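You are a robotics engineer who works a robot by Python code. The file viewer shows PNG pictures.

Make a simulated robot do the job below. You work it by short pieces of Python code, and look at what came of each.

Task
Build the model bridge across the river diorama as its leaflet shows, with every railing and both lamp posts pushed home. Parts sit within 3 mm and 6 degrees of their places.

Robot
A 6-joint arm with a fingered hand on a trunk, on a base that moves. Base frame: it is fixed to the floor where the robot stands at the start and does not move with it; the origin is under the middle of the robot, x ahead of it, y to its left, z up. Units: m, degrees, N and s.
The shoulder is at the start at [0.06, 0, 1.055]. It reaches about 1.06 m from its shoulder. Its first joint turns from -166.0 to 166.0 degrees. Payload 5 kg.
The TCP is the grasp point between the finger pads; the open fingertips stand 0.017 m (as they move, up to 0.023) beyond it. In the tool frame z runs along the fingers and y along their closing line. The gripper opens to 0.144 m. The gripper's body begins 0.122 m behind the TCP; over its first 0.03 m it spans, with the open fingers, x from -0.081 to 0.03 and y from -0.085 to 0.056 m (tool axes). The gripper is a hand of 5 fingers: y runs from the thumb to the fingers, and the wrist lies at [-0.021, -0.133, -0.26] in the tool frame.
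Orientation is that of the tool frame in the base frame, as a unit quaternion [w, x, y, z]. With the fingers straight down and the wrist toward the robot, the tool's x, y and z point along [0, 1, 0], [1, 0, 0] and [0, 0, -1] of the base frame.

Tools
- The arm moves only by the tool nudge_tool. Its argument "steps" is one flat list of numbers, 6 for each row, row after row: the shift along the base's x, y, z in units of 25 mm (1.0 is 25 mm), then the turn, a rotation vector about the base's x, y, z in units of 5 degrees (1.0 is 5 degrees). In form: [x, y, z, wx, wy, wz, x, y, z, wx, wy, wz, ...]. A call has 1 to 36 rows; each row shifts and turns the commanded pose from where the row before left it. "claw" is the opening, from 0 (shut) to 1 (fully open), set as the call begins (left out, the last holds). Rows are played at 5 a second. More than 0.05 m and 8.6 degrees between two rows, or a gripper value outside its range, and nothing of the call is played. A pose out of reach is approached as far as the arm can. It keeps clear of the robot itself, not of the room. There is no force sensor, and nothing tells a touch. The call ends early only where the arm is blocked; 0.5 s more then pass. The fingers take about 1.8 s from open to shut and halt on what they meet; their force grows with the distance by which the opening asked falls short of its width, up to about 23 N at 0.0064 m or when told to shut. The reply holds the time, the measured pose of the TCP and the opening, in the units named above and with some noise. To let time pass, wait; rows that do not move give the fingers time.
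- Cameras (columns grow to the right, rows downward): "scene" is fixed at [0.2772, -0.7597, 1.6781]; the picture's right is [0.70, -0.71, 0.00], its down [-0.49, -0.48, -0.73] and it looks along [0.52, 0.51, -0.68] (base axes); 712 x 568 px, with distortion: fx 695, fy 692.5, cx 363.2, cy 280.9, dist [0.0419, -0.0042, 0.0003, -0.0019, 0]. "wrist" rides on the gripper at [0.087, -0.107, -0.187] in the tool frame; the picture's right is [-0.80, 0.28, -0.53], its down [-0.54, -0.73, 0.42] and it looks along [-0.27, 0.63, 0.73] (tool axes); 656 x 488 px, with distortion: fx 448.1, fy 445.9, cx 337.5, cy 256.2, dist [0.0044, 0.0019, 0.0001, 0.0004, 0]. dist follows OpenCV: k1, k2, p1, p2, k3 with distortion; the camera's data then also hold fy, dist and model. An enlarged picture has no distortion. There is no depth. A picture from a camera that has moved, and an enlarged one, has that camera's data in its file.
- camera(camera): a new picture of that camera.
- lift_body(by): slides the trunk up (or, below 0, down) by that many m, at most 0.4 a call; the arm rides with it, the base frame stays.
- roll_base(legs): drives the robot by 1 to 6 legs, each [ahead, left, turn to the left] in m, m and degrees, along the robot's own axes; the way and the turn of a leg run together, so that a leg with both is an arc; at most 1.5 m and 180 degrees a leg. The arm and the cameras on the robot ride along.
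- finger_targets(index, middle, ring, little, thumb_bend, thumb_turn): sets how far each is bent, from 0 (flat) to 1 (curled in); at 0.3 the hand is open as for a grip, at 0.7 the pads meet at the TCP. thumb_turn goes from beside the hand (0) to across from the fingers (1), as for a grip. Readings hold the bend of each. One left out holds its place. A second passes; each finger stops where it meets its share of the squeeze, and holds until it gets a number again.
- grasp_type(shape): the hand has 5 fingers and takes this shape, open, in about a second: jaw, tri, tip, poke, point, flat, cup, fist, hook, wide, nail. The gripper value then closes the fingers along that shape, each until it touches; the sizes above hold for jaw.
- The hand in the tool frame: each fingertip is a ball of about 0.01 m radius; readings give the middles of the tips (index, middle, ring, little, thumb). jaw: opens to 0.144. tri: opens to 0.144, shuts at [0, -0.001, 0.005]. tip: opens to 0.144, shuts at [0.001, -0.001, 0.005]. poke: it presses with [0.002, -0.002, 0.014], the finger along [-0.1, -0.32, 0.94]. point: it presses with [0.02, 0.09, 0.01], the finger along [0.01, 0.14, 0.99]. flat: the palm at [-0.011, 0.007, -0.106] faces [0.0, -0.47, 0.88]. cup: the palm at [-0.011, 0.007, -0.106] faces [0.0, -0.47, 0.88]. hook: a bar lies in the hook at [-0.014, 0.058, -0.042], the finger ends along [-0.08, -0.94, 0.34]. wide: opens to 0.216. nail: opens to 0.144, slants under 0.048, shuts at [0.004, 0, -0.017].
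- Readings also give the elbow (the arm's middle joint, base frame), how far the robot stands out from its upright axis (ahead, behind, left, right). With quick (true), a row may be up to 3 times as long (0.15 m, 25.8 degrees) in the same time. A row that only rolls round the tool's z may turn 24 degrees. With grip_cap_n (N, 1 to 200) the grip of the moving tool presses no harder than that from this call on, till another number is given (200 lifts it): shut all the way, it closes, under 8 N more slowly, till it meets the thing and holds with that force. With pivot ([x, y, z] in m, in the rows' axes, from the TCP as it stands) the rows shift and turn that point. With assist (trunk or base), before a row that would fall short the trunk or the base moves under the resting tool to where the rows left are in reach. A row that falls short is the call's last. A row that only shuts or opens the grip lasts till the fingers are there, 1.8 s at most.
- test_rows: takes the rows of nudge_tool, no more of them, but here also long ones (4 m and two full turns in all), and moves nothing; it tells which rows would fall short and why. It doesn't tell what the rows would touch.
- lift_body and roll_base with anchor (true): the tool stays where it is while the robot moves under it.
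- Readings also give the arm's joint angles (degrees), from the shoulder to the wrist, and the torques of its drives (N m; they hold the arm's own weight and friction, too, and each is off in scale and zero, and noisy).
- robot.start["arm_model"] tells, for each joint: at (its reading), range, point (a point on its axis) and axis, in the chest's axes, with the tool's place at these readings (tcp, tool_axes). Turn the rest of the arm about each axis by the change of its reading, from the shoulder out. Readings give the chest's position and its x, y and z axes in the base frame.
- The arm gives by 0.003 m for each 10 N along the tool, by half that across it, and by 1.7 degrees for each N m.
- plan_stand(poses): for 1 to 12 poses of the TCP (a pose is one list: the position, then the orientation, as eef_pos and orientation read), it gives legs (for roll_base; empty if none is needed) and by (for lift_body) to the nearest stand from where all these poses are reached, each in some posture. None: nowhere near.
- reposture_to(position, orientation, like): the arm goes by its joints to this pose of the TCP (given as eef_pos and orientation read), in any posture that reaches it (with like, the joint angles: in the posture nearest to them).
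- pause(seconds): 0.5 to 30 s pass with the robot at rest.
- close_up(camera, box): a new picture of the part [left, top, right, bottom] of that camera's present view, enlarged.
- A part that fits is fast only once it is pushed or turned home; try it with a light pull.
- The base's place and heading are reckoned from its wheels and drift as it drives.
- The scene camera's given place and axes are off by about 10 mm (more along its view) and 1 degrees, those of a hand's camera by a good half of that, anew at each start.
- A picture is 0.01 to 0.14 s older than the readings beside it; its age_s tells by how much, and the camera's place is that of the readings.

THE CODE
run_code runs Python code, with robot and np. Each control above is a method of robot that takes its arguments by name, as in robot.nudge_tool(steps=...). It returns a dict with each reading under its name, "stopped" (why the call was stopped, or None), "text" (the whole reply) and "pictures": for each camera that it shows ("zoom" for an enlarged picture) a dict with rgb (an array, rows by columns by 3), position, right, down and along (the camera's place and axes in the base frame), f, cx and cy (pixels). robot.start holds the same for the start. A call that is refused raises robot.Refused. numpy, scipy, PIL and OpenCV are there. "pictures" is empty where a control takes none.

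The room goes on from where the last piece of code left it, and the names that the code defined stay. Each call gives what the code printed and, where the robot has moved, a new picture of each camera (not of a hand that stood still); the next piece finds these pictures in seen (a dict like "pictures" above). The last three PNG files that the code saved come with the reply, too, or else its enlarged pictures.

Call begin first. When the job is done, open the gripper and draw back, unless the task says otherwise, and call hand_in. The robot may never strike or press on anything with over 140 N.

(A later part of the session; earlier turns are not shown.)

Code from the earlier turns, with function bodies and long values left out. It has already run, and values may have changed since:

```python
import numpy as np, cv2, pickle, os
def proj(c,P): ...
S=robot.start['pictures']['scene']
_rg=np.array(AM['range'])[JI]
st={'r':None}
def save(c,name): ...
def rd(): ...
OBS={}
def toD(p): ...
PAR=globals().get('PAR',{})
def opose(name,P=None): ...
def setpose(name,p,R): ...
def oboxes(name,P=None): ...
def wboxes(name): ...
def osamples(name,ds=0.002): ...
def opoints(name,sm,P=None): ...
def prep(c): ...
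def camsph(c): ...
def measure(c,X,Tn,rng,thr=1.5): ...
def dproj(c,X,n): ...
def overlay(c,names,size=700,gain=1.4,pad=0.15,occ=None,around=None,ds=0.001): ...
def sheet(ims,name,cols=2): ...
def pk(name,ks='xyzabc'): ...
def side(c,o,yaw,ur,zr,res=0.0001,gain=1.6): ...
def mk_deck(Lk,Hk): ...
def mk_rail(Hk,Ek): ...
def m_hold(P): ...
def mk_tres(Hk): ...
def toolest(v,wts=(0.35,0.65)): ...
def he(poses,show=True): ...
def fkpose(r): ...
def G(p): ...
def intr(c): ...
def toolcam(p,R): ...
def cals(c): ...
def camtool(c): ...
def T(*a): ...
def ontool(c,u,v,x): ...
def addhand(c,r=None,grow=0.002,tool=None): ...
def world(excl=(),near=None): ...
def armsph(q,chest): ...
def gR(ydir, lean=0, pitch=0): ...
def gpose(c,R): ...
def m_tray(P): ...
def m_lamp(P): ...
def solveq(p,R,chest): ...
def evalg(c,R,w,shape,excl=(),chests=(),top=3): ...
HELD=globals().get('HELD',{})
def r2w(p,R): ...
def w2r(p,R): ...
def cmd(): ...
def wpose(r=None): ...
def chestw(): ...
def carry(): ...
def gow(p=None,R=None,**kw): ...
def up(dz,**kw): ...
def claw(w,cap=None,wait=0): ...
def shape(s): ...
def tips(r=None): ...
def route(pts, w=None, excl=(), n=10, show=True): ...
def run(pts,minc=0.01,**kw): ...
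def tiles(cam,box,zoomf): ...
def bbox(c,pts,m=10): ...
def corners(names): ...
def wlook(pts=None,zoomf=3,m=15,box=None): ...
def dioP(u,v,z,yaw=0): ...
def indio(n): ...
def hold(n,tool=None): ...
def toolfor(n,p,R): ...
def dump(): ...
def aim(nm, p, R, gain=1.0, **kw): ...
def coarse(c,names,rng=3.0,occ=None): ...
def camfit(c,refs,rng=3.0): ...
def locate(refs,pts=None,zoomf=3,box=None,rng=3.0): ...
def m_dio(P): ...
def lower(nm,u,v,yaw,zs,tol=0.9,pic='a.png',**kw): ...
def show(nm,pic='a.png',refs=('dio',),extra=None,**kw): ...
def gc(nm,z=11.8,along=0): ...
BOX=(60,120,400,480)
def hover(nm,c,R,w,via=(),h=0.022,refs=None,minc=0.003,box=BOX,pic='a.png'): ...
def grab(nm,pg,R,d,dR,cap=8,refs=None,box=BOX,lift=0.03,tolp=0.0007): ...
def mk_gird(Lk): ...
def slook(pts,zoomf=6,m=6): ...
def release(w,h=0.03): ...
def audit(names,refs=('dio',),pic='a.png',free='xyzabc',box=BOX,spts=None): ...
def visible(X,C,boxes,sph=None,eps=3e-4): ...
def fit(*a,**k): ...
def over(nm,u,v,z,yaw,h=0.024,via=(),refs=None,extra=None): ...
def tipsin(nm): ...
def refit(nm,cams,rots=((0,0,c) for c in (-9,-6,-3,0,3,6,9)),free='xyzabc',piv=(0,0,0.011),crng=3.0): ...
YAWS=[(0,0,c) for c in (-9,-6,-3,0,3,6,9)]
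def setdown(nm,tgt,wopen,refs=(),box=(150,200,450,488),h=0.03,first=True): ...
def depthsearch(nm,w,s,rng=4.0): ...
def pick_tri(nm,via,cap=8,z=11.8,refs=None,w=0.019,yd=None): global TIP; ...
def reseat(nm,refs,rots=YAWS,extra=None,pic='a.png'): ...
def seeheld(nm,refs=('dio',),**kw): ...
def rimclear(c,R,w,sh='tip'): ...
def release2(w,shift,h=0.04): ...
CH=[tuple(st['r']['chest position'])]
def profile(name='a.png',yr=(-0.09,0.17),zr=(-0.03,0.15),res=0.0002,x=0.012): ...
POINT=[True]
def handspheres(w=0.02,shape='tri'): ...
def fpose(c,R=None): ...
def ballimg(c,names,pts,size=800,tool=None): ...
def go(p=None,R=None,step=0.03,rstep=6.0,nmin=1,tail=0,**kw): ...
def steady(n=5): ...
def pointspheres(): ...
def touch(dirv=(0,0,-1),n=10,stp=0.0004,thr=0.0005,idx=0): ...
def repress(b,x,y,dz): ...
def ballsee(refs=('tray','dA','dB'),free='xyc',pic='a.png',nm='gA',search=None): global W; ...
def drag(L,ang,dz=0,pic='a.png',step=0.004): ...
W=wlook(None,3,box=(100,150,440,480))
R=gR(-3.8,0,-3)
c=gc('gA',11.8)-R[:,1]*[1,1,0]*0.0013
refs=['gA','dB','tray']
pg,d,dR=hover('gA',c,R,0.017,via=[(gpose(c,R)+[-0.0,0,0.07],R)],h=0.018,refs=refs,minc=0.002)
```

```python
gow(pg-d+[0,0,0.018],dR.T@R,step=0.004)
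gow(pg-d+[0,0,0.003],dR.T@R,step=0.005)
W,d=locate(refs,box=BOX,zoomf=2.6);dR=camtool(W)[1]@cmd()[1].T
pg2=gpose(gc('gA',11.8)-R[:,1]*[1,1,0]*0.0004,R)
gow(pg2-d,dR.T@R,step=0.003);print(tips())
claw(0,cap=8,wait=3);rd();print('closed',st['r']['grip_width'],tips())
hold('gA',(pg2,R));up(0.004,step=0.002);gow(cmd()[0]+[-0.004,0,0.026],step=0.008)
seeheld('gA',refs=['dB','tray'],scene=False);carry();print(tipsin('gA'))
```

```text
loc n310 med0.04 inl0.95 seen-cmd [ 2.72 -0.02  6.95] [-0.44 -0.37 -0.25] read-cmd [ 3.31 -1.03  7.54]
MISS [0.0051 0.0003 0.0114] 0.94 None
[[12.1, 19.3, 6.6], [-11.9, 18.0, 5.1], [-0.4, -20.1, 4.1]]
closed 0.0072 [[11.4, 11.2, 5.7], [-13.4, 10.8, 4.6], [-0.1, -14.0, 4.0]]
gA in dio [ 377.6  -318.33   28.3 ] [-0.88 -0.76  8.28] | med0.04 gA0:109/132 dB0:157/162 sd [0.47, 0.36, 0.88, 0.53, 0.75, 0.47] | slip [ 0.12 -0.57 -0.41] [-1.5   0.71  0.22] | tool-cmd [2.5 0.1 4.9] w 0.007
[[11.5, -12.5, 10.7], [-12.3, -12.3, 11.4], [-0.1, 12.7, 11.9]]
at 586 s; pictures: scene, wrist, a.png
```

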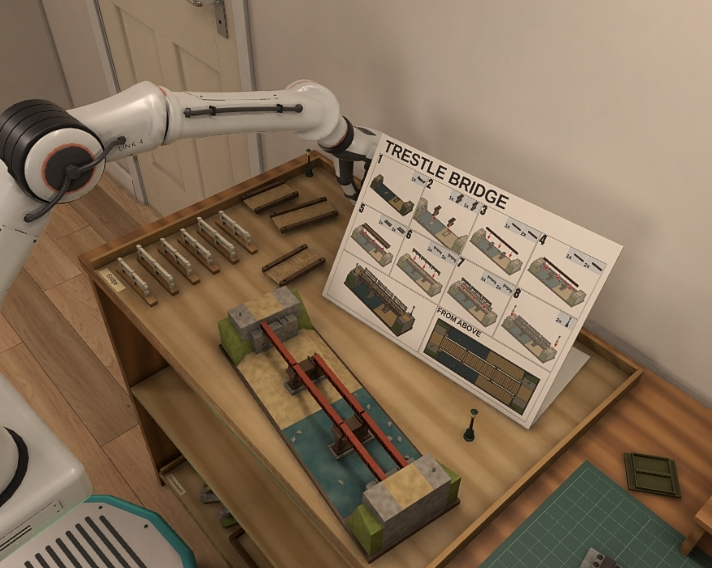

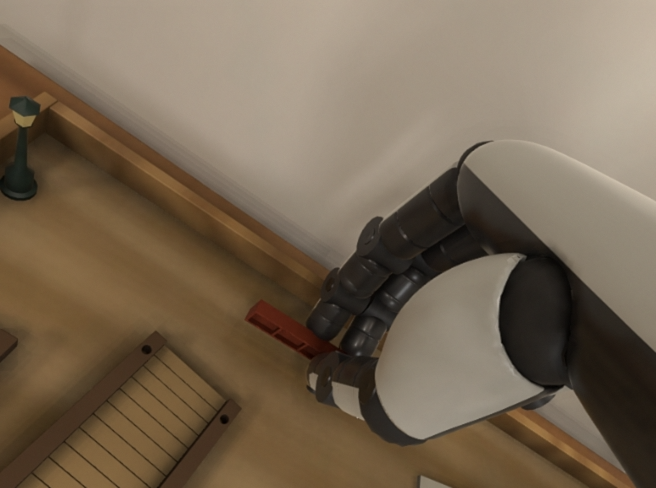

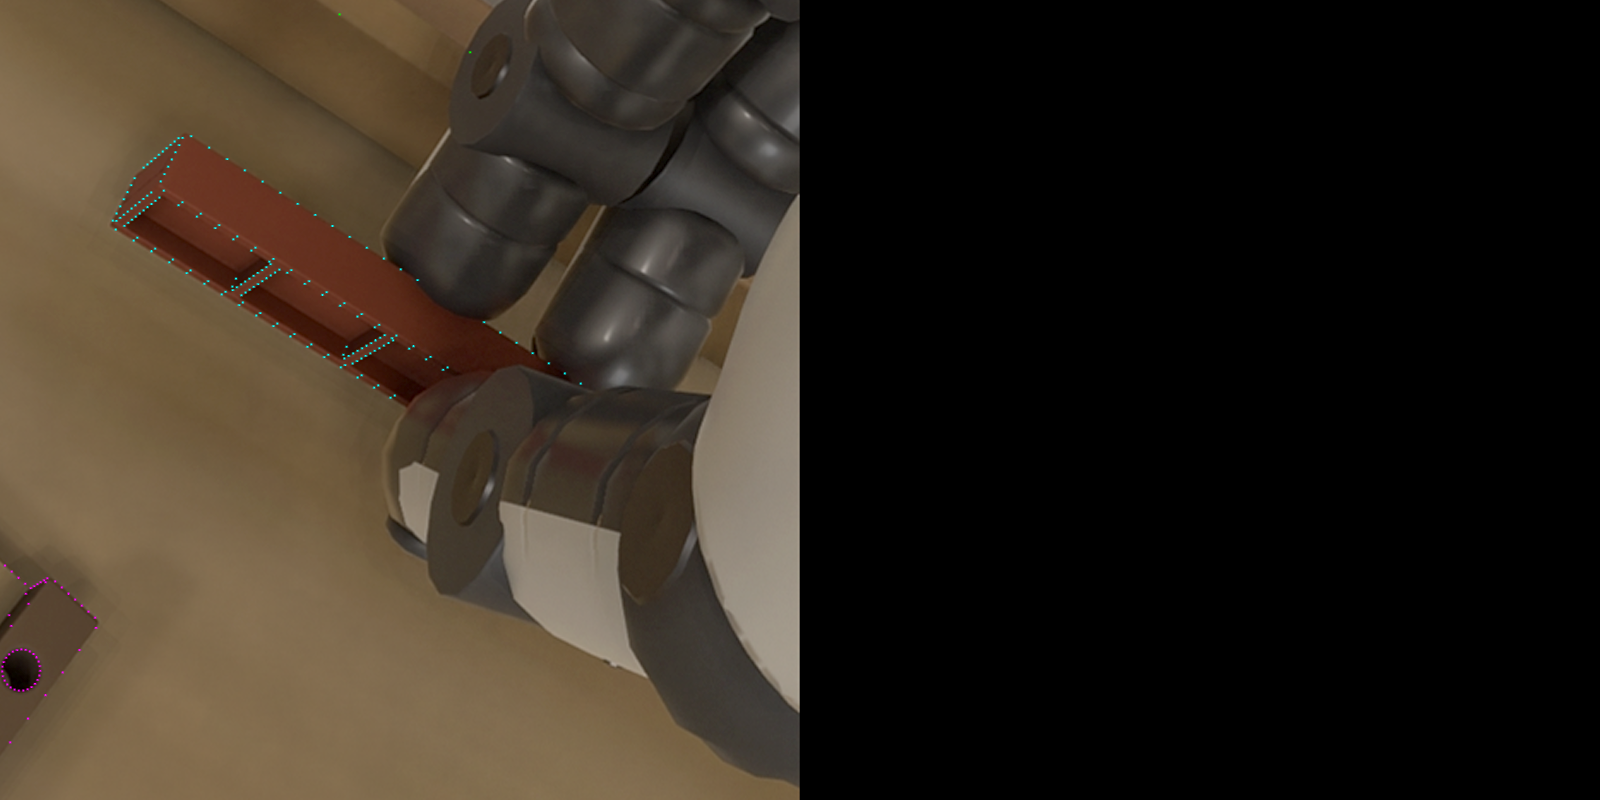

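```python
REF=['dio','t1','t2','gE','gF','gB','gD','gC']
ex_=np.array([dioP(u,v,z)[0] for u in(50,175) for v in(-30,30) for z in(60,80)])
run([(np.array([1.04,0.0,0.93]),cmd()[1]),(np.array([0.84,-0.02,0.97]),cmd()[1])],0.005,step=0.02)
over('gA',114.0,-16.9,62.1,0,refs=REF,extra=ex_)
```

```text
[1.04 0.   0.93] [1, 28, 76, -13, 42, -7] e0.0 js2 part-tray:30.4 part-dB:32.1 tray:32.6
[ 0.84 -0.02  0.97] [5, -5, 113, -8, 38, -12] e0.0 js5 leaf:32.1 part-leaf:64.3 part-dB:92.7
[ 0.82 -0.02  0.97] [5, -8, 116, -8, 38, -12] e0.0 js2 part-dio:87.4 leaf:102.3 part-leaf:107.7
[ 0.735 -0.213  0.958] [33, -12, 120, 10, 42, -45] e0.0 js3 part-dio:52.6 dio:56.0 part-gD:56.2
[ 0.735 -0.213  0.912] [33, -9, 125, 16, 35, -48] e0.0 js1 part-dio:6.7 part-gD:10.7 gB:17.6
gA in dio [113.16 -20.36  91.28] [-0.07  1.23 -0.32] | med0.09 gA0:107/128 gA1:139/211 dio0:313/384 dio1:212/288 sd [0.08, 0.11, 0.15, 0.37, 0.25, 0.15] | slip [-0.35 -0.3   0.4 ] [ 0.11 -0.88 -0.01] | tool-cmd [ 3.5 -1.2  5.6] w 0.0062
at 595 s; pictures: scene, wrist, a.png
```

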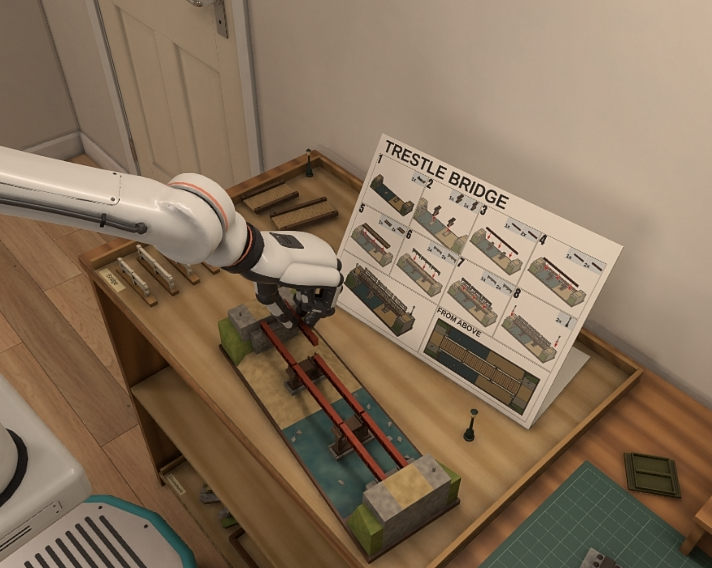

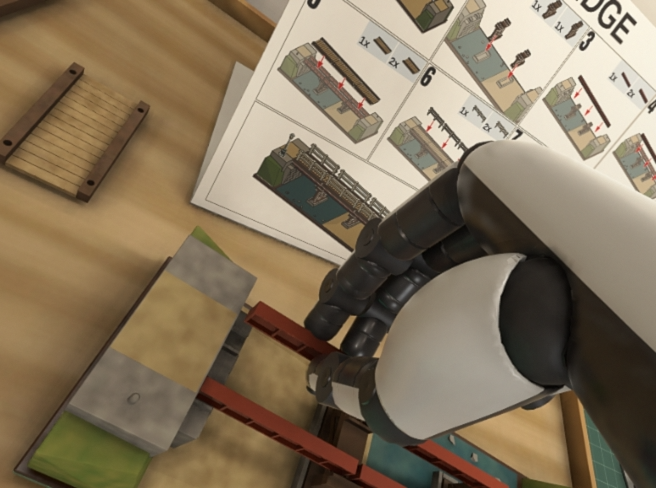

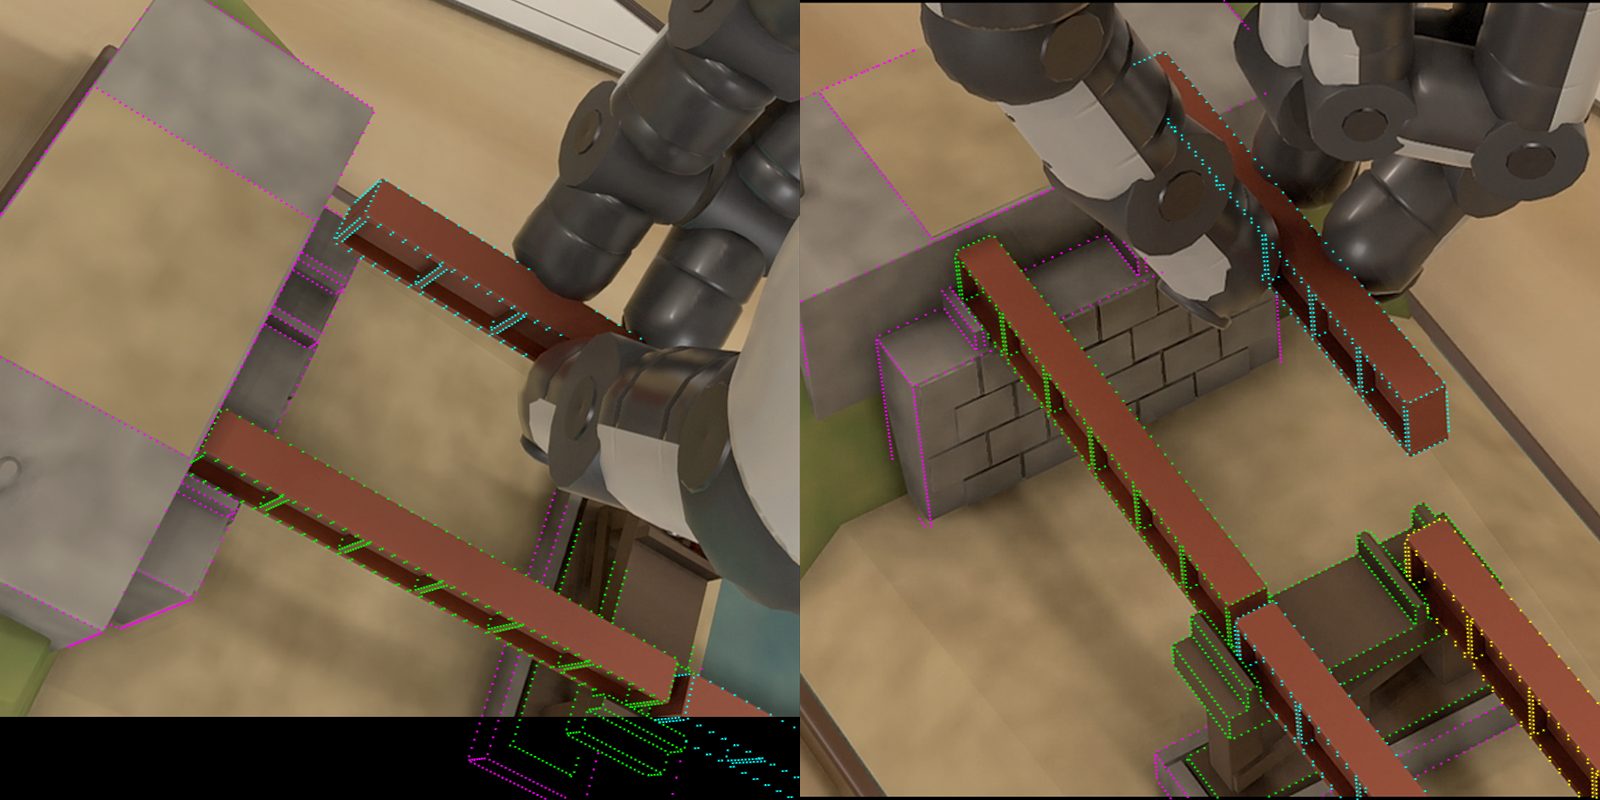

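```python
ok=lower('gA',114.0,-16.9,0,[83,78,72,67.6,64.3,62.1],refs=REF,extra=ex_);print(ok)
```

```text
gA in dio [114.26 -16.04  82.55] [0.51 1.05 1.01] | med0.09 gA0:108/127 gA1:133/180 dio0:295/354 dio1:189/263 sd [0.09, 0.13, 0.17, 0.36, 0.3, 0.16] | slip [-0.33 -0.26  0.22] [ 0.26 -1.01 -1.05] | tool-cmd [ 3.1 -0.5  5.3] w 0.0056
gA in dio [113.3  -16.53  78.06] [0.02 0.25 0.04] | med0.09 gA0:108/128 gA1:135/200 dio0:291/352 dio1:183/255 sd [0.09, 0.12, 0.16, 0.37, 0.27, 0.15] | slip [ 0.03 -0.1  -0.09] [ 0.03 -0.01  0.07] | tool-cmd [ 2.7 -1.1  5.3] w 0.0056
gA in dio [113.77 -17.64  71.58] [-0.98 -0.3  -0.27] | med0.09 gA0:108/126 gA1:135/170 dio0:294/348 dio1:187/259 sd [0.08, 0.11, 0.15, 0.37, 0.25, 0.14] | slip [-0.26 -0.06 -0.11] [-0.75  0.15  0.28] | tool-cmd [ 3.5 -1.2  4.8] w 0.0059
gA in dio [114.07 -16.86  67.28] [ 0.25 -0.07  0.02] | med0.09 gA0:103/118 gA1:123/171 dio0:296/347 dio1:186/264 sd [0.09, 0.14, 0.18, 0.37, 0.33, 0.18] | slip [ 0.03 -0.   -0.03] [ 0.04  0.   -0.05] | tool-cmd [ 3.5 -1.2  4.5] w 0.0059
gA in dio [114.84 -16.54  64.68] [ 0.29 -0.7  -0.09] | med0.09 gA0:101/112 gA1:112/171 dio0:295/347 dio1:175/255 sd [0.09, 0.13, 0.17, 0.37, 0.28, 0.15] | slip [0.18 0.05 0.07] [0.09 0.65 0.08] | tool-cmd [ 3.3 -0.5  4.9] w 0.0056
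gA in dio [113.34 -16.96  62.15] [ 0.32 -0.2   0.29] | med0.08 gA0:92/108 gA1:114/183 dio0:300/347 dio1:168/250 sd [0.09, 0.13, 0.16, 0.4, 0.29, 0.16] | slip [ 0.12 -0.21 -0.1 ] [ 0.35  0.35 -0.32] | tool-cmd [ 3.4 -1.3  4.8] w 0.0056
True
at 603 s; pictures: scene, wrist, a.png
```

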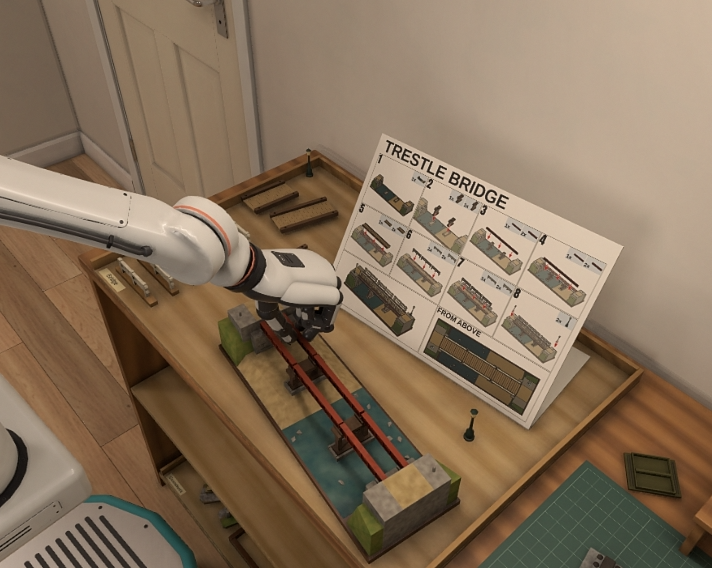

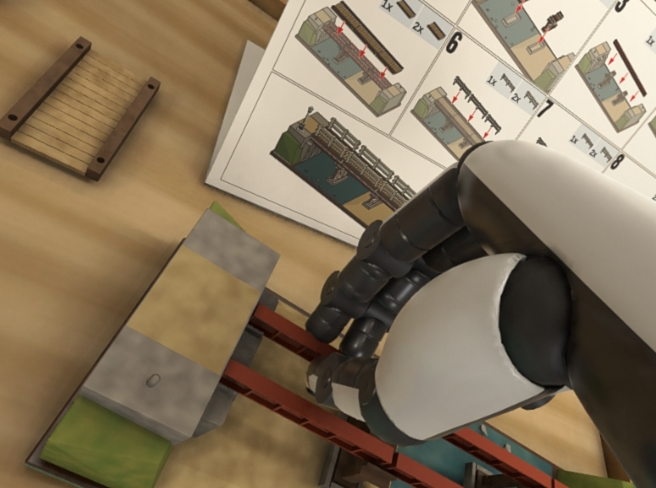

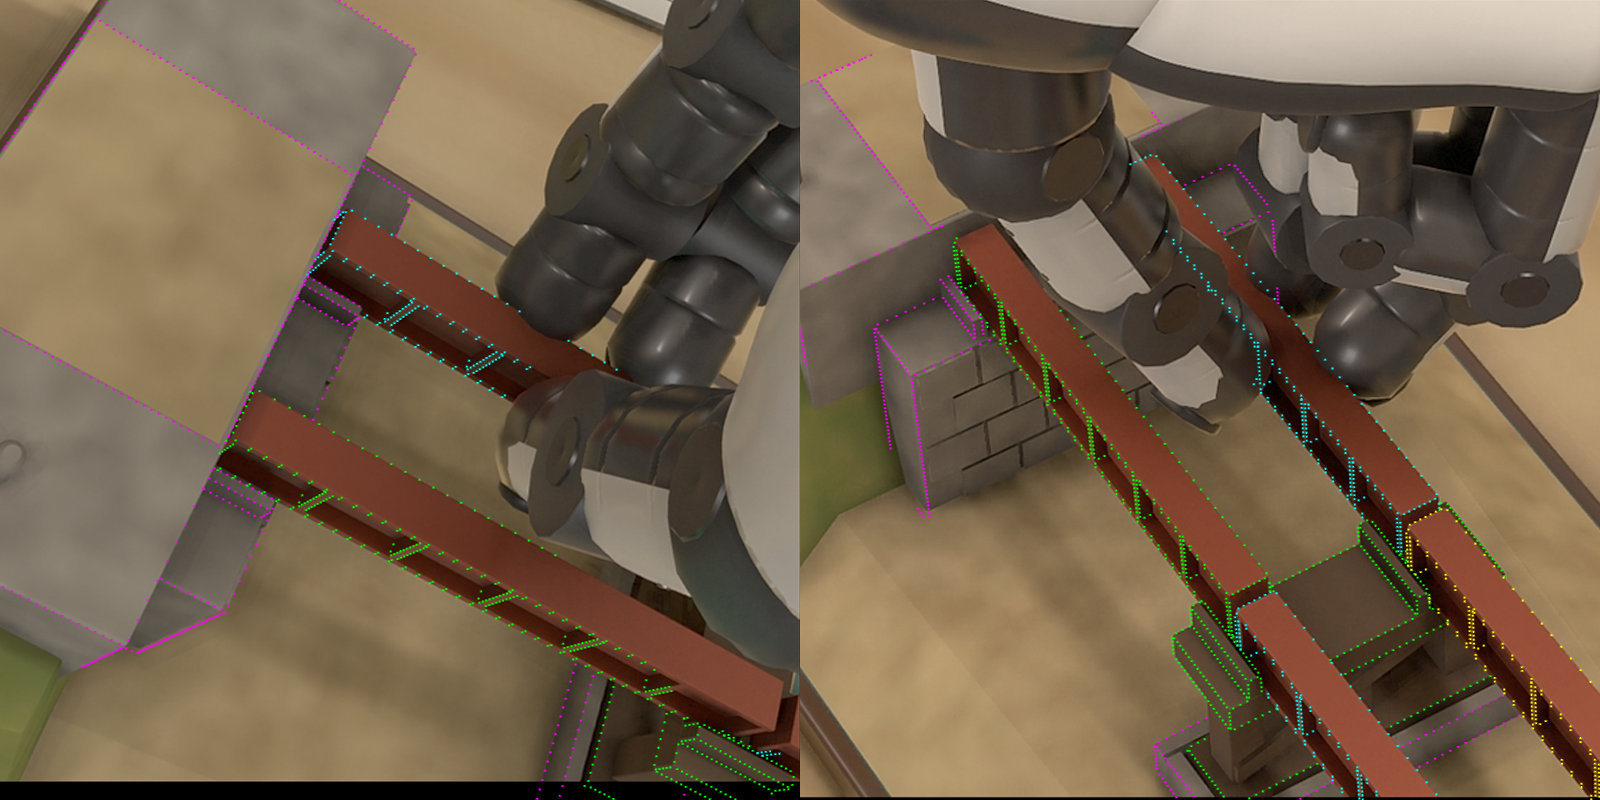

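```python
release2(0.013,0.001,0.045)
audit(['gA','gB','gD','gE'],refs=['dio','t1'])
dump()
```

```text
open 0.0132 [[13.2, 15.7, 5.4], [-13.7, 15.7, 5.3], [0.1, -18.0, 4.5]]
  gA [113.33 -17.16  62.19] [-0.27 -0.23  0.04] 0:118/162 1:174/235
  gB [114.02  16.82  62.31] [-0.31 -0.2  -0.05] 0:208/271 1:213/273
  gD [ -0.3  -17.18  62.29] [-0.1  -0.19  0.3 ] 1:216/273
  gE [-0.24 17.37 62.31] [-0.2  -0.25  0.23] 0:10/24 1:216/265
at 608 s; pictures: scene, wrist, a.png
```

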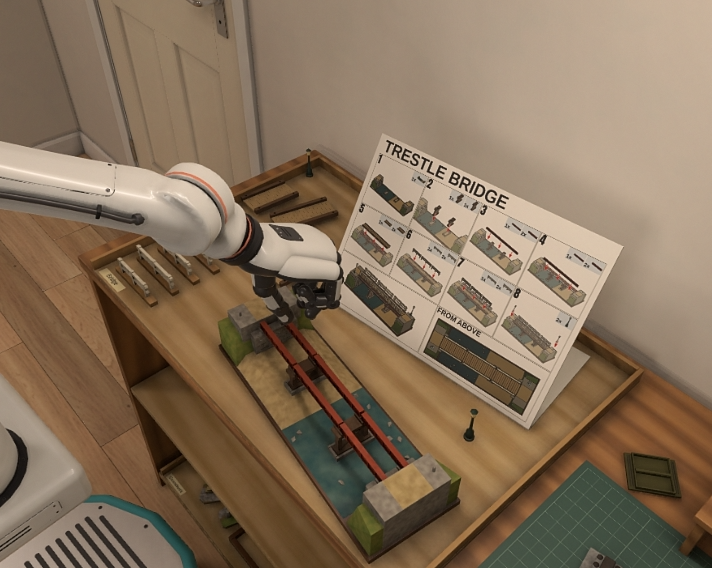

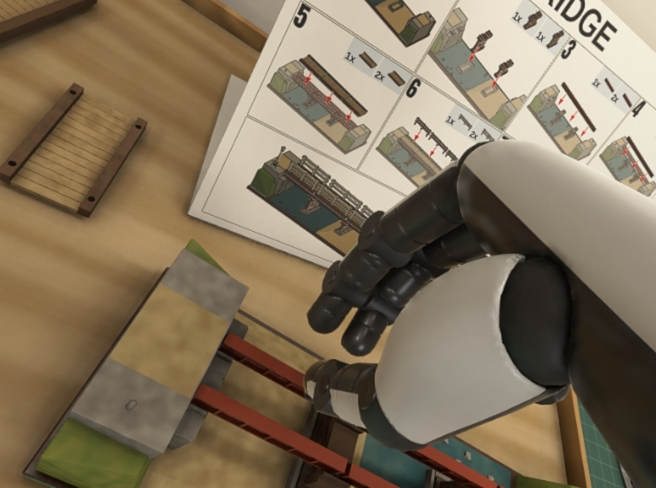

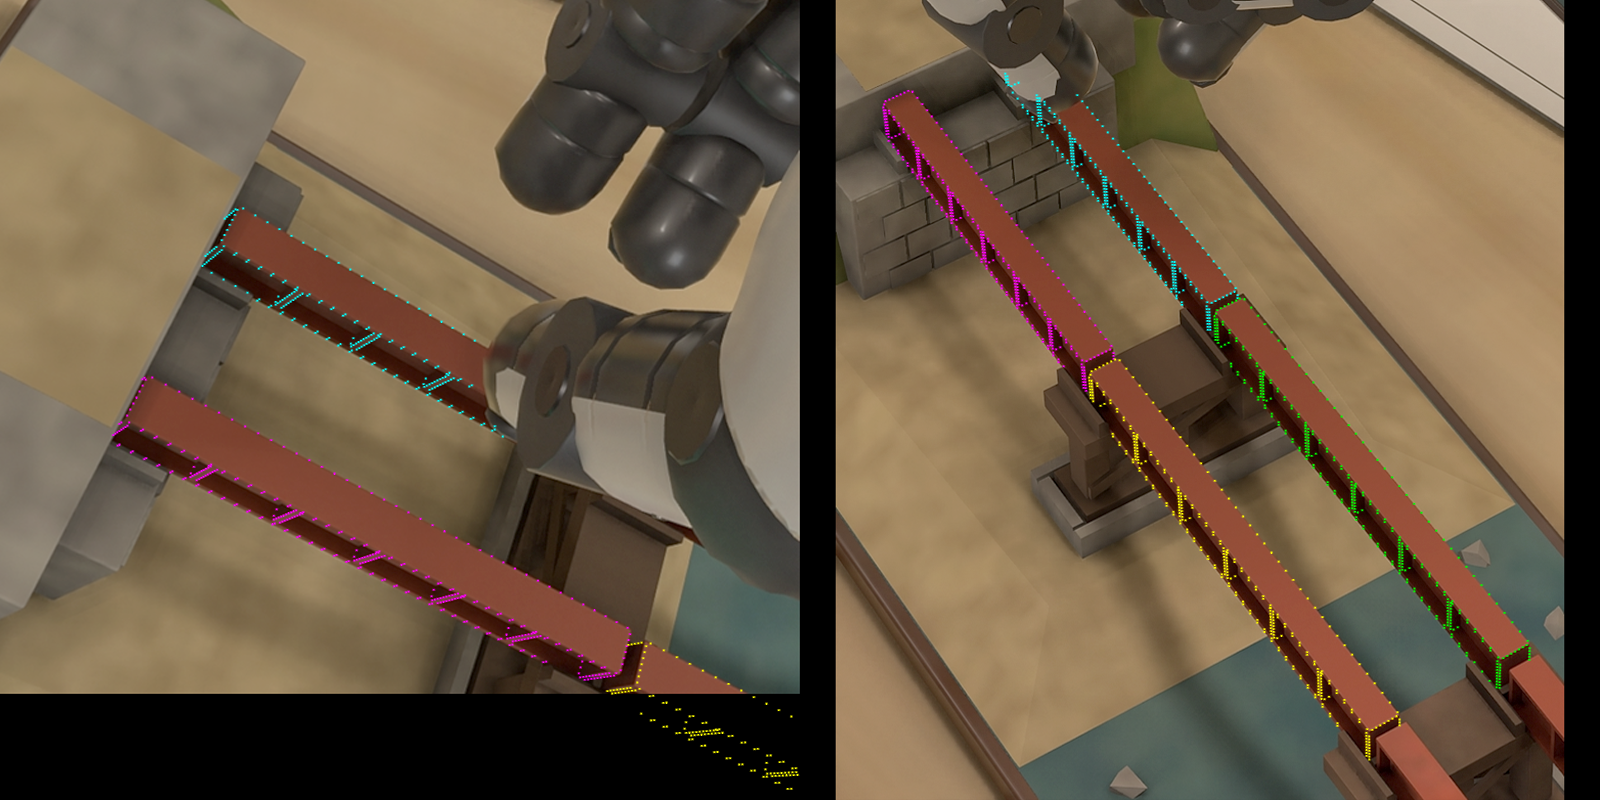

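```python
CH=[tuple(st['r']['chest position'])]
TIP=np.array([0.0,-0.0008,0.0048])
for nm in('dB','dC','dA'):
    for sg in(-90,90):
        for ln in(0,):
            R=gR(PAR[nm+'.c']+sg,ln,-2);c=gc(nm,11.3)
            print(nm,sg,ln,rimclear(c,R,0.07,'tri'),evalg(c,R,0.07,'tri',['tray',nm],CH,4))
for nm in('dB','dA'):
    R=gR(PAR[nm+'.c'],0,-2);c=gc(nm,10.5);w=0.135 if nm=='dB' else 0.115
    print(nm,'end',rimclear(c,R,w,'tri'),evalg(c,R,w,'tri',['tray',nm],CH,4))
print(_rg)
```

```text
dB -90 0 62.7 dA:3.8 dC:30.2 wall:58.0 r6:61.3 | [-15, 74, 12, -96, 149, 53] e3 arm129
dB 90 0 56.5 leaf:-3.9 dA:-0.4 dC:42.6 l1:71.5 | [7, 48, 58, 17, 84, -117] e0 arm-8
dC -90 0 163.3 leaf:12.6 h6:30.4 r6:35.5 dB:47.9 | [-10, 30, 88, -66, 91, 91] e0 arm156
dC 90 0 160.9 leaf:15.1 h6:22.8 r6:28.0 dB:35.4 | [17, 37, 77, 10, 95, -144] e0 arm24
dA -90 0 -7.0 dB:-3.8 r6:51.1 h6:68.2 wall:88.6 | [-23, 74, 12, -94, 146, 54] e5 arm169
dA 90 0 -5.8 dB:-0.1 l1:33.9 leaf:73.6 h6:100.1 | [-1, 51, 54, 15, 86, -118] e0 arm69
dB end 42.6 dA:38.2 h6:43.0 r6:43.6 dC:63.6 | [-8, 28, 92, -43, 33, 43] e0 arm150
dA end 16.0 l1:24.9 h6:35.6 r6:35.7 dB:39.7 | [-15, 29, 90, -41, 33, 40] e0 arm225
[[-164.  164.]
 [ -84.  118.]
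 [   2.  147.]
 [-164.  164.]
 [-164.  164.]
 [-172.  172.]]
at 608 s; pictures: none, as the robot has not moved
```

```python
R=gR(-93.5,0,-2)
run([(np.array([0.74,-0.17,0.99]),gR(-12,0,-2)),(np.array([0.80,-0.04,0.98]),gR(-50,0,-2)),(np.array([0.85,-0.03,0.93]),R)],0.01)
claw(0.058,cap=8,wait=3);rd();print(tips(),st['r']['grip_width'])
claw(0.07,wait=3);rd();print(tips(),st['r']['grip_width'])
W=wlook(None,2.6,box=(40,120,440,488));camfit(W,['dC','h6','r6','h5','r5','dB']);fit(['dC','h6','r6','h5','r5','dB'],[W],pk('dC','xyc'),[0],rngs=(0.8,0.5,0.3))
save(overlay(W,['dC','dB'],900,around=corners(['dC']),pad=0.4),'a.png')
```

```text
[ 0.74 -0.17  0.99] [27, -16, 119, 3, 46, -36] e0.0 js1 gA:35.9 gB:35.9 dio:43.4
[ 0.8  -0.04  0.98] [-8, -5, 111, -58, 68, 56] e0.0 js13 dio:80.2 gA:88.5 gB:89.1
[ 0.85 -0.03  0.93] [-12, 21, 87, -70, 103, 80] e0.0 js4 leaf:82.1 dio:84.8 dC:89.5
[[11.6, 38.8, 5.1], [-11.9, 39.1, 5.7], [0.3, -39.7, 3.7]] 0.0573
[[12.8, 43.7, 4.8], [-11.3, 44.7, 4.8], [-0.7, -46.5, 3.0]] 0.0679
n 440 median mm 0.047 inl 0.93 dC.x=881.00(0.19) dC.y=-39.19(0.13) dC.c=-3.61(0.10)
at 618 s; pictures: scene, wrist, a.png
```

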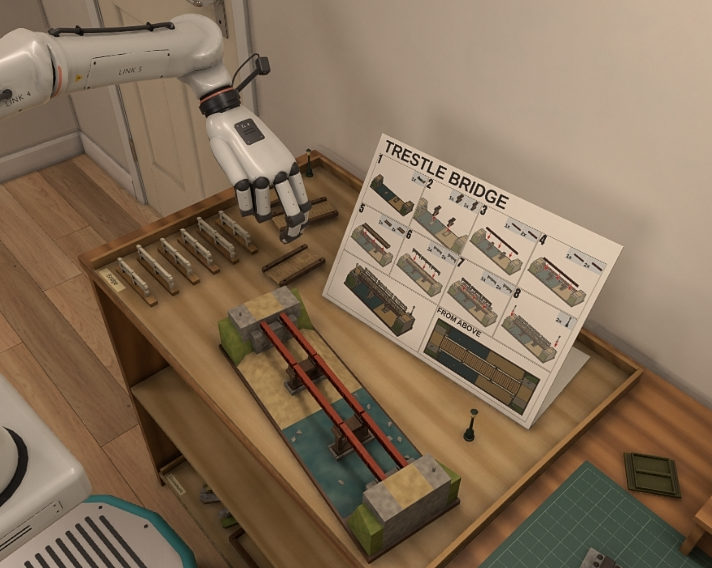

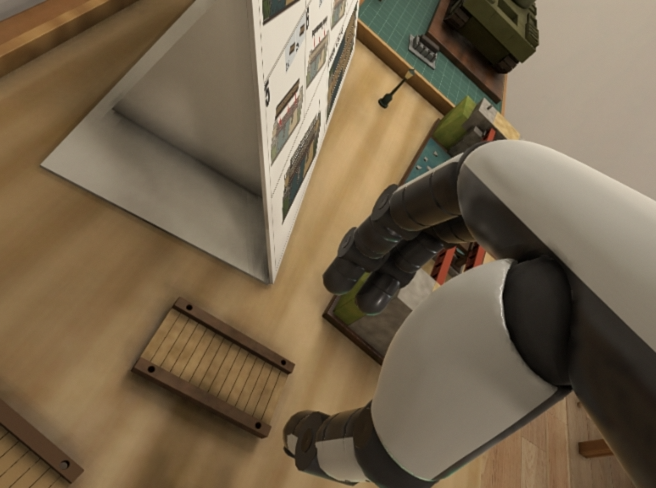

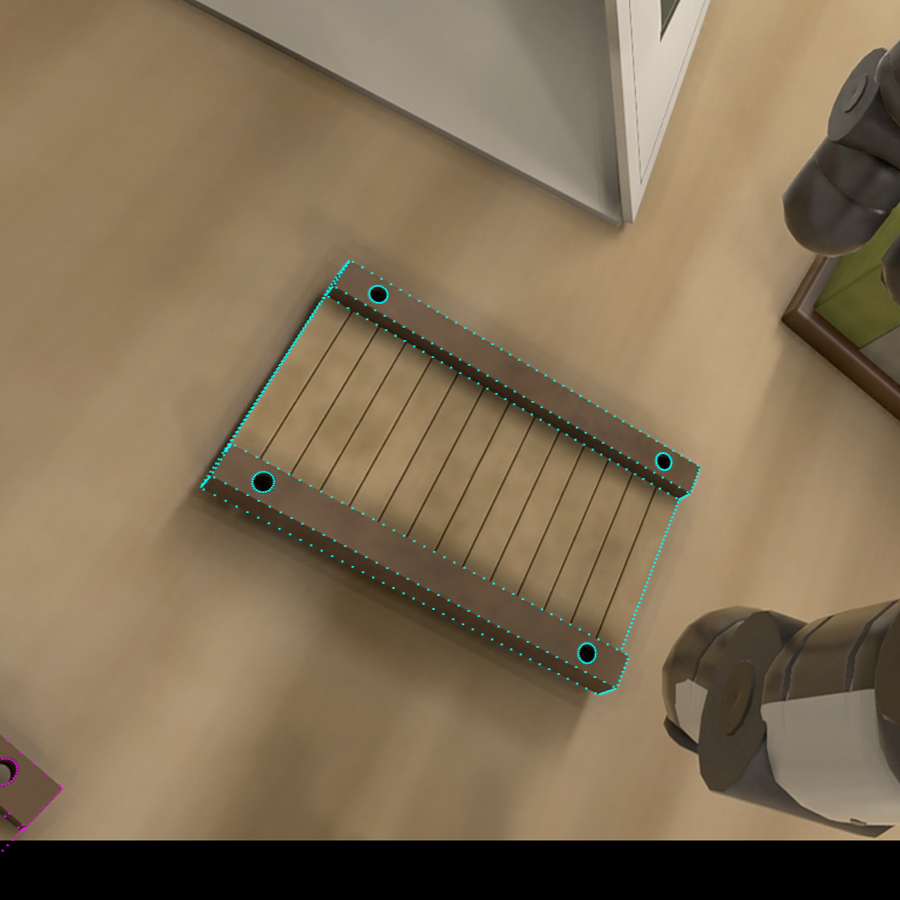

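```python
TIP=np.array([0.0,-0.0004,0.0045])
nm='dC';R=gR(PAR[nm+'.c']-90,0,-1.2);c=gc(nm,12.0);refs=['dC','dB','h6','r6']
d0=camtool(W)[0]-cmd()[0];print(d0)
pg,d,dR=hover(nm,c,R,0.068,via=[(gpose(c,R)+[0,0,0.06]-d0,R)],h=0.02,refs=refs,pic=None)
grab(nm,pg,R,d,dR,cap=8,refs=refs,lift=0.03)
seeheld(nm,refs=['dB','h6','r6']);carry();print(tipsin(nm))
```

```text
[0.0025 0.0008 0.0057]
[ 0.878 -0.04   0.881] [-10, 27, 85, -67, 97, 84] e0.0 js2 leaf:24.0 dC:41.8 r6:53.9
[ 0.881 -0.039  0.846] [-10, 29, 87, -66, 93, 88] e0.0 js0 dC:11.4 leaf:16.4 tray:21.1
loc n285 med0.05 inl0.98 seen-cmd [ 2.07 -0.08  5.62] [-0.12  0.38 -0.3 ] read-cmd [ 2.54 -0.48  5.62]
tips [[11.8, 44.2, 5.5], [-12.5, 43.9, 4.6], [0.5, -45.0, 3.9]] w 0.0682
loc n280 med0.05 inl0.98 seen-cmd [ 1.8  -0.3   6.03] [ 0.12  0.51 -0.58] read-cmd [ 1.84 -0.76  5.71]
closed 0.0536 [[12.3, 35.3, 4.7], [-13.0, 35.4, 5.0], [-0.7, -40.3, 3.5]]
dC in dio [ 316.01 -123.62   28.43] [  0.42  -0.93 -80.13] | med0.05 dC0:224/227 dC1:176/192 dB0:28/33 dB1:60/66 sd [0.16, 0.14, 0.17, 0.14, 0.14, 0.09] | slip [-0.5  -1.17  0.5 ] [ 0.58  0.81 -0.81] | tool-cmd [ 2.5 -0.4  5. ] w 0.0546
[[12.5, -36.9, 13.3], [-12.8, -36.6, 13.3], [1.3, 38.1, 12.4]]
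at 627 s; pictures: scene, wrist, a.png
```

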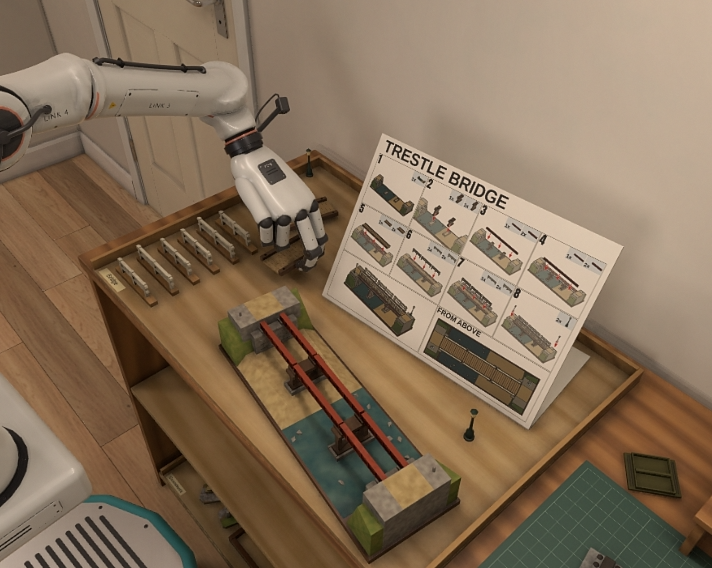

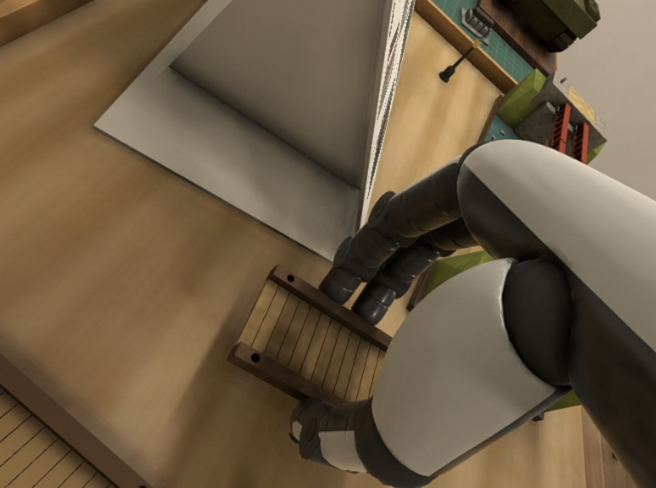

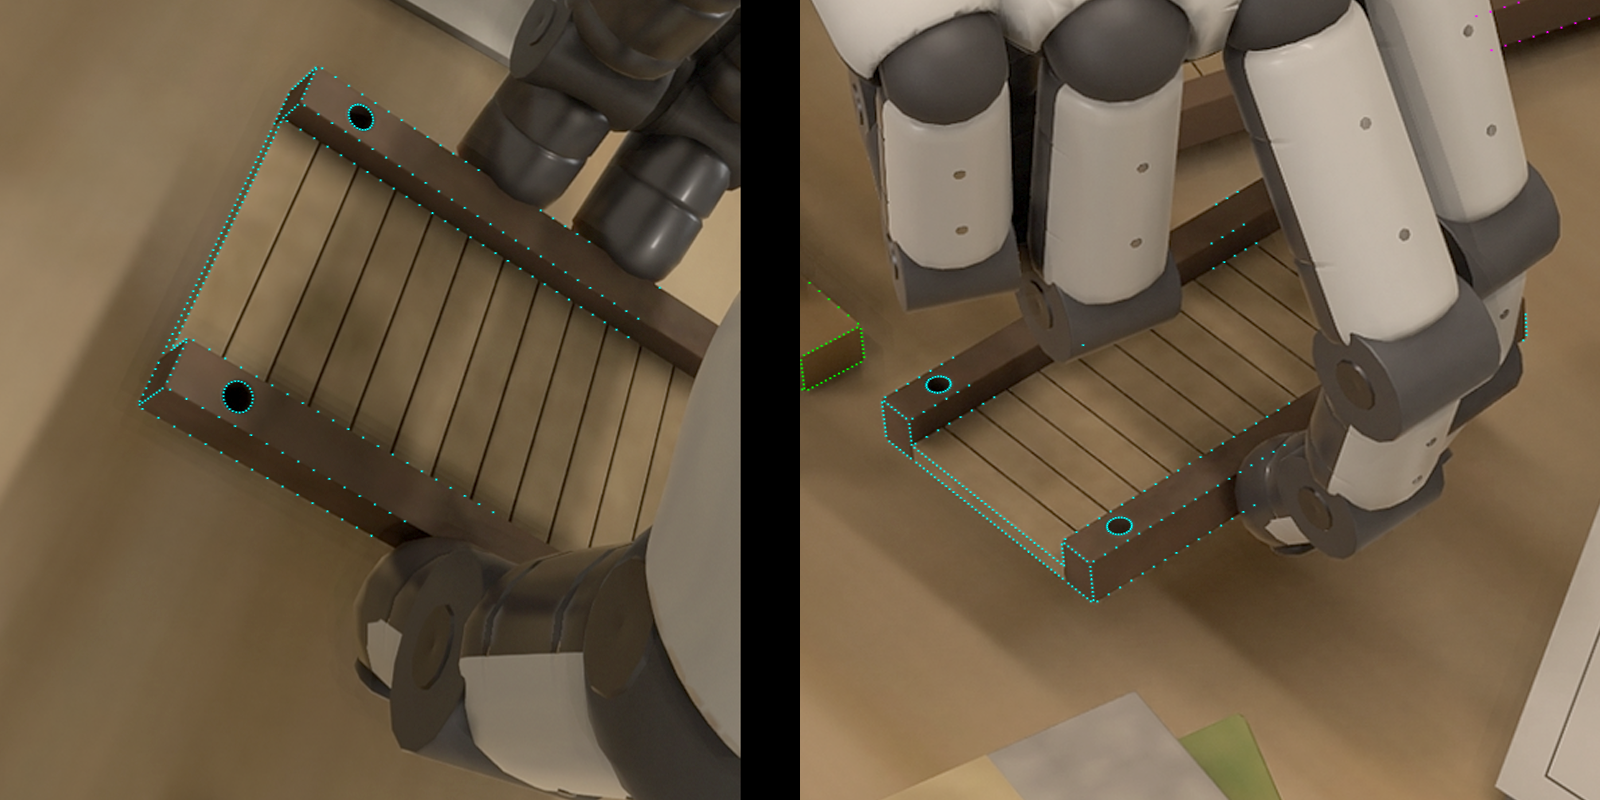

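```python
run([(np.array([0.86,-0.01,0.93]),cmd()[1])],0.005,step=0.02)
for yd,pt,P in((-100,-60,(0.66,-0.16,1.15)),(-90,-65,(0.66,-0.16,1.15)),(-115,-60,(0.62,-0.16,1.15))):
    R=gR(yd,0,pt);v=cals(S)['position']-np.array(P);v/=np.linalg.norm(v);print(yd,pt,np.degrees(np.arcsin(R[:,2]@v)),proj(cals(S),P))
    route([(np.array([0.78,-0.05,1.03]),gR(-93,0,-15)),(np.array(P),R)])
```

```text
[ 0.86 -0.01  0.93] [-13, 22, 85, -69, 104, 81] e0.0 js1 leaf:26.7 tray:33.1 part-tray:35.8
-100 -60 20.666345290042408 [[214.7152 198.7692]]
[ 0.78 -0.05  1.03] [-17, 9, 93, -89, 120, 71] e0.0 js3 leaf:83.7 r6:84.0 part-leaf:85.2
[ 0.66 -0.16  1.15] [-18, 0, 116, -158, 164, 41] e0.3 js9 part-dio:148.9 dio:151.1 part-leaf:156.9
-90 -65 21.6562478715213 [[214.7152 198.7692]]
[ 0.78 -0.05  1.03] [-17, 9, 93, -89, 120, 71] e0.0 js3 leaf:83.7 r6:84.0 part-leaf:85.2
[ 0.66 -0.16  1.15] [-21, -6, 126, -152, 150, 56] e0.0 js7 part-dio:148.3 dio:151.3 part-leaf:156.9
-115 -60 23.067809381554383 [[188.1141 212.7451]]
[ 0.78 -0.05  1.03] [-17, 9, 93, -89, 120, 71] e0.0 js3 leaf:83.7 r6:84.0 part-leaf:85.2
[ 0.62 -0.16  1.15] [-12, -2, 116, -154, 164, 40] e57.6 js12 part-dio:149.4 dio:151.1 part-leaf:160.5
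at 629 s; pictures: scene, wrist
```

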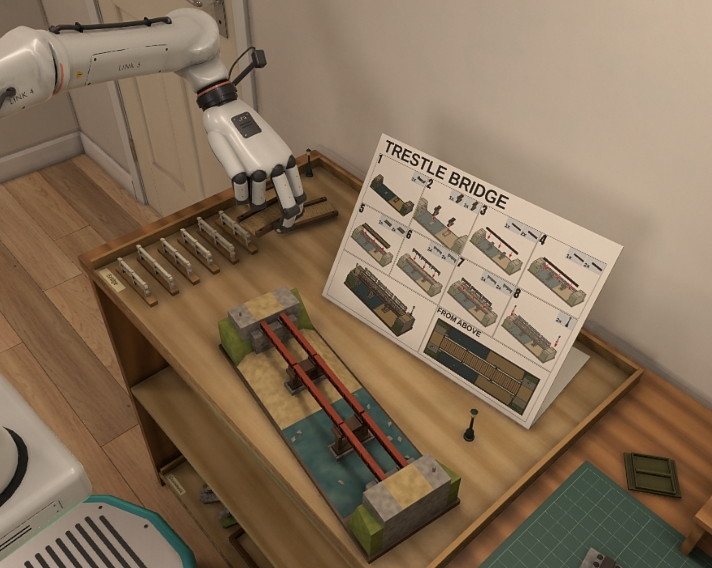

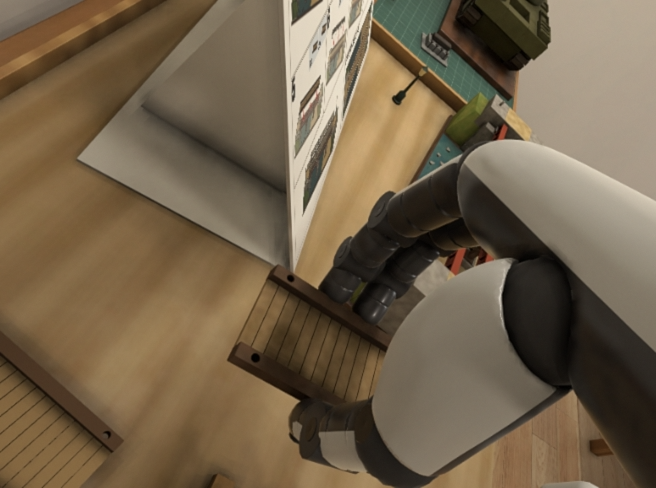

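```python
P=np.array([0.70,-0.08,1.10]);R=gR(-33,-52,0)
v=cals(S)['position']-P;v/=np.linalg.norm(v);print(np.degrees(np.arcsin(R[:,2]@v)))
run([(np.array([0.78,-0.03,1.03]),gR(-55,-10,0)),(P,R)],0.03,step=0.02,rstep=5)
rd();s=slook(corners(['dC']),m=10);tp=wpose();pr,Rr=HELD['dC'];setpose('dC',tp[0]+tp[1]@pr,tp[1]@Rr)
d=coarse(s,['dC'],4);p,R_=opose('dC');setpose('dC',p+d,R_);fit(['dC'],[s],pk('dC'),[],rngs=(1.2,0.8,0.5),prior={k:1.0 for k in pk('dC')})
sheet([overlay(s,['dC'],900,gain=2.2,ds=0.003)],'a.png',1)
```

```text
16.703214287141442
[ 0.78 -0.03  1.03] [-12, -1, 99, -66, 92, 43] e0.0 js4 leaf:82.6 r6:84.0 r5:86.0
[ 0.7  -0.08  1.1 ] [-21, -2, 102, -97, 115, 1] e0.0 js5 dio:143.8 part-dio:148.9 leaf:158.8
n 200 median mm 0.096 inl 0.82 dC.x=693.49(0.38) dC.y=-89.79(0.63) dC.z=1096.47(0.52) dC.a=1.45(0.19) dC.b=51.70(0.08) dC.c=57.64(0.13)
at 634 s; pictures: scene, wrist, a.png
```

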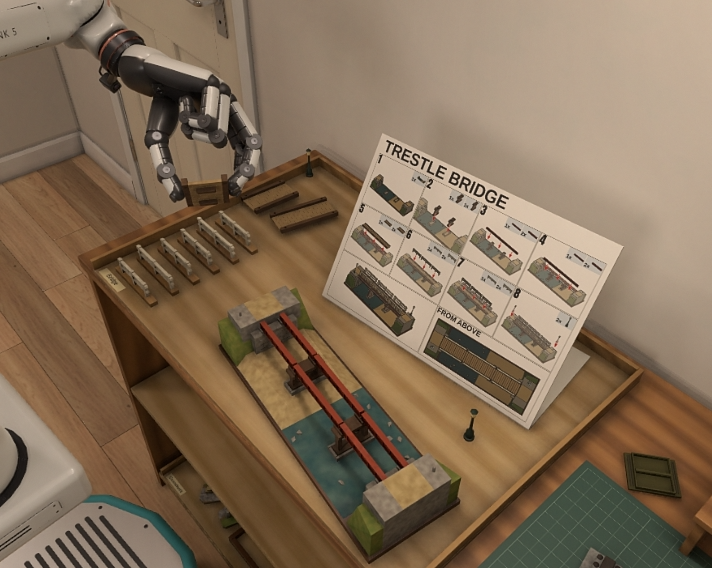

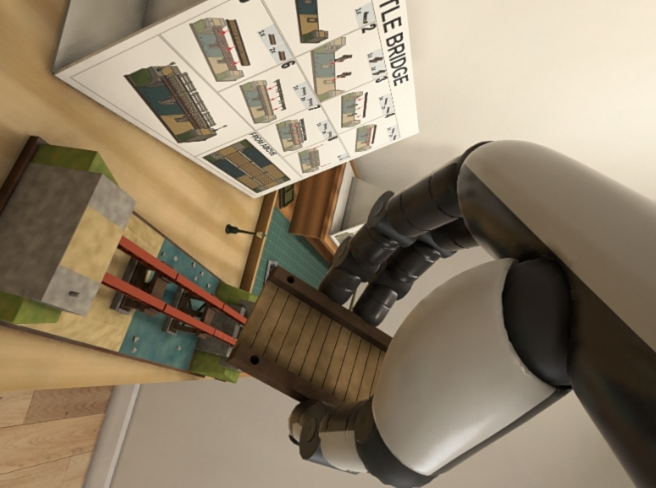

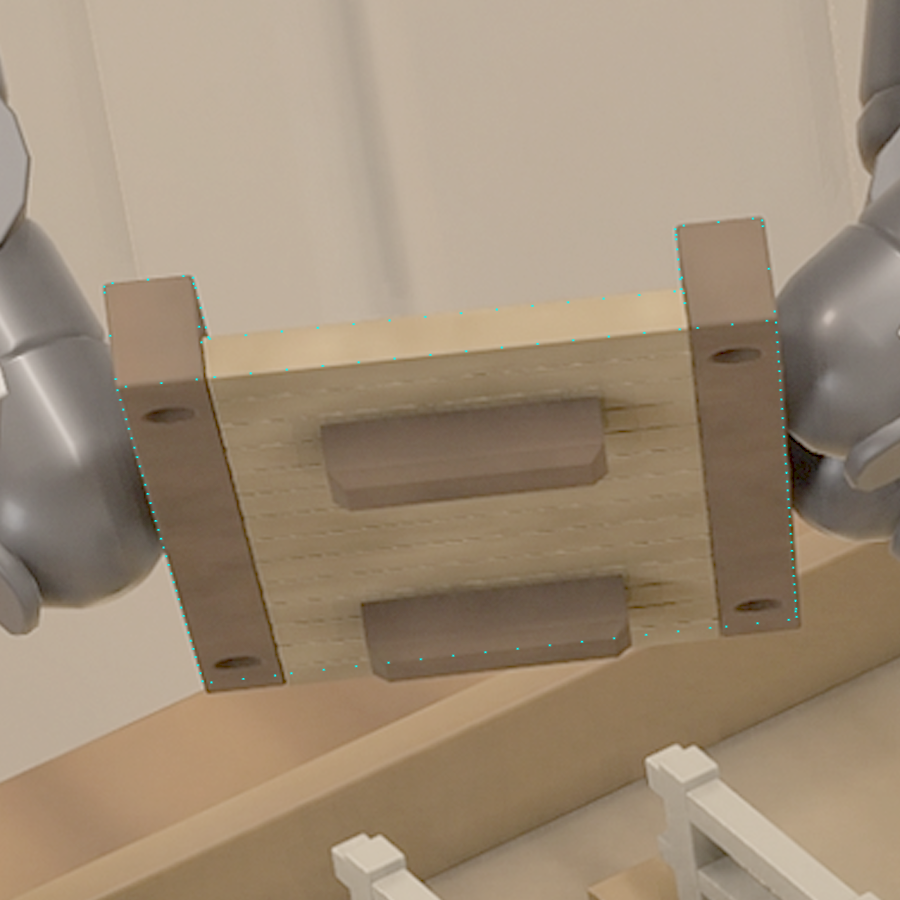

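```python
carry()
REF=['dio','t1','t2','gE','gF','gB','gD','gC','gA']
run([(np.array([0.74,-0.12,1.02]),gR(-20,0,-1.2))],0.02,step=0.02,rstep=5)
over('dC',113.3,0,69.9,0,h=0.018,refs=REF,extra=ex_);print(tipsin('dC'))
```

```text
[ 0.74 -0.12  1.02] [16, -19, 118, -17, 50, -8] e0.0 js12 dio:115.2 part-dio:118.5 leaf:161.8
[ 0.72 -0.12  1.02] [17, -23, 121, -16, 51, -9] e0.0 js1 dio:115.2 part-dio:118.5 leaf:163.5
[ 0.718 -0.209  0.967] [33, -15, 122, 9, 43, -44] e0.0 js4 part-dio:66.2 gB:67.0 gA:68.8
[ 0.718 -0.209  0.915] [33, -12, 127, 15, 35, -47] e0.0 js1 part-dio:14.2 part-gB:17.8 part-gE:17.8
dC in dio [111.76  -1.84  94.24] [-0.93  1.1  -0.38] | med0.07 dC0:227/228 dC1:221/236 dio0:303/359 dio1:113/151 sd [0.07, 0.07, 0.1, 0.13, 0.11, 0.07] | slip [-0.36 -0.52  0.04] [-0.81 -0.75 -0.11] | tool-cmd [ 2.  -1.6  6.4] w 0.0541
[[14.1, -37.6, 12.7], [-13.1, -37.3, 12.8], [0.2, 37.4, 12.7]]
at 641 s; pictures: scene, wrist, a.png
```

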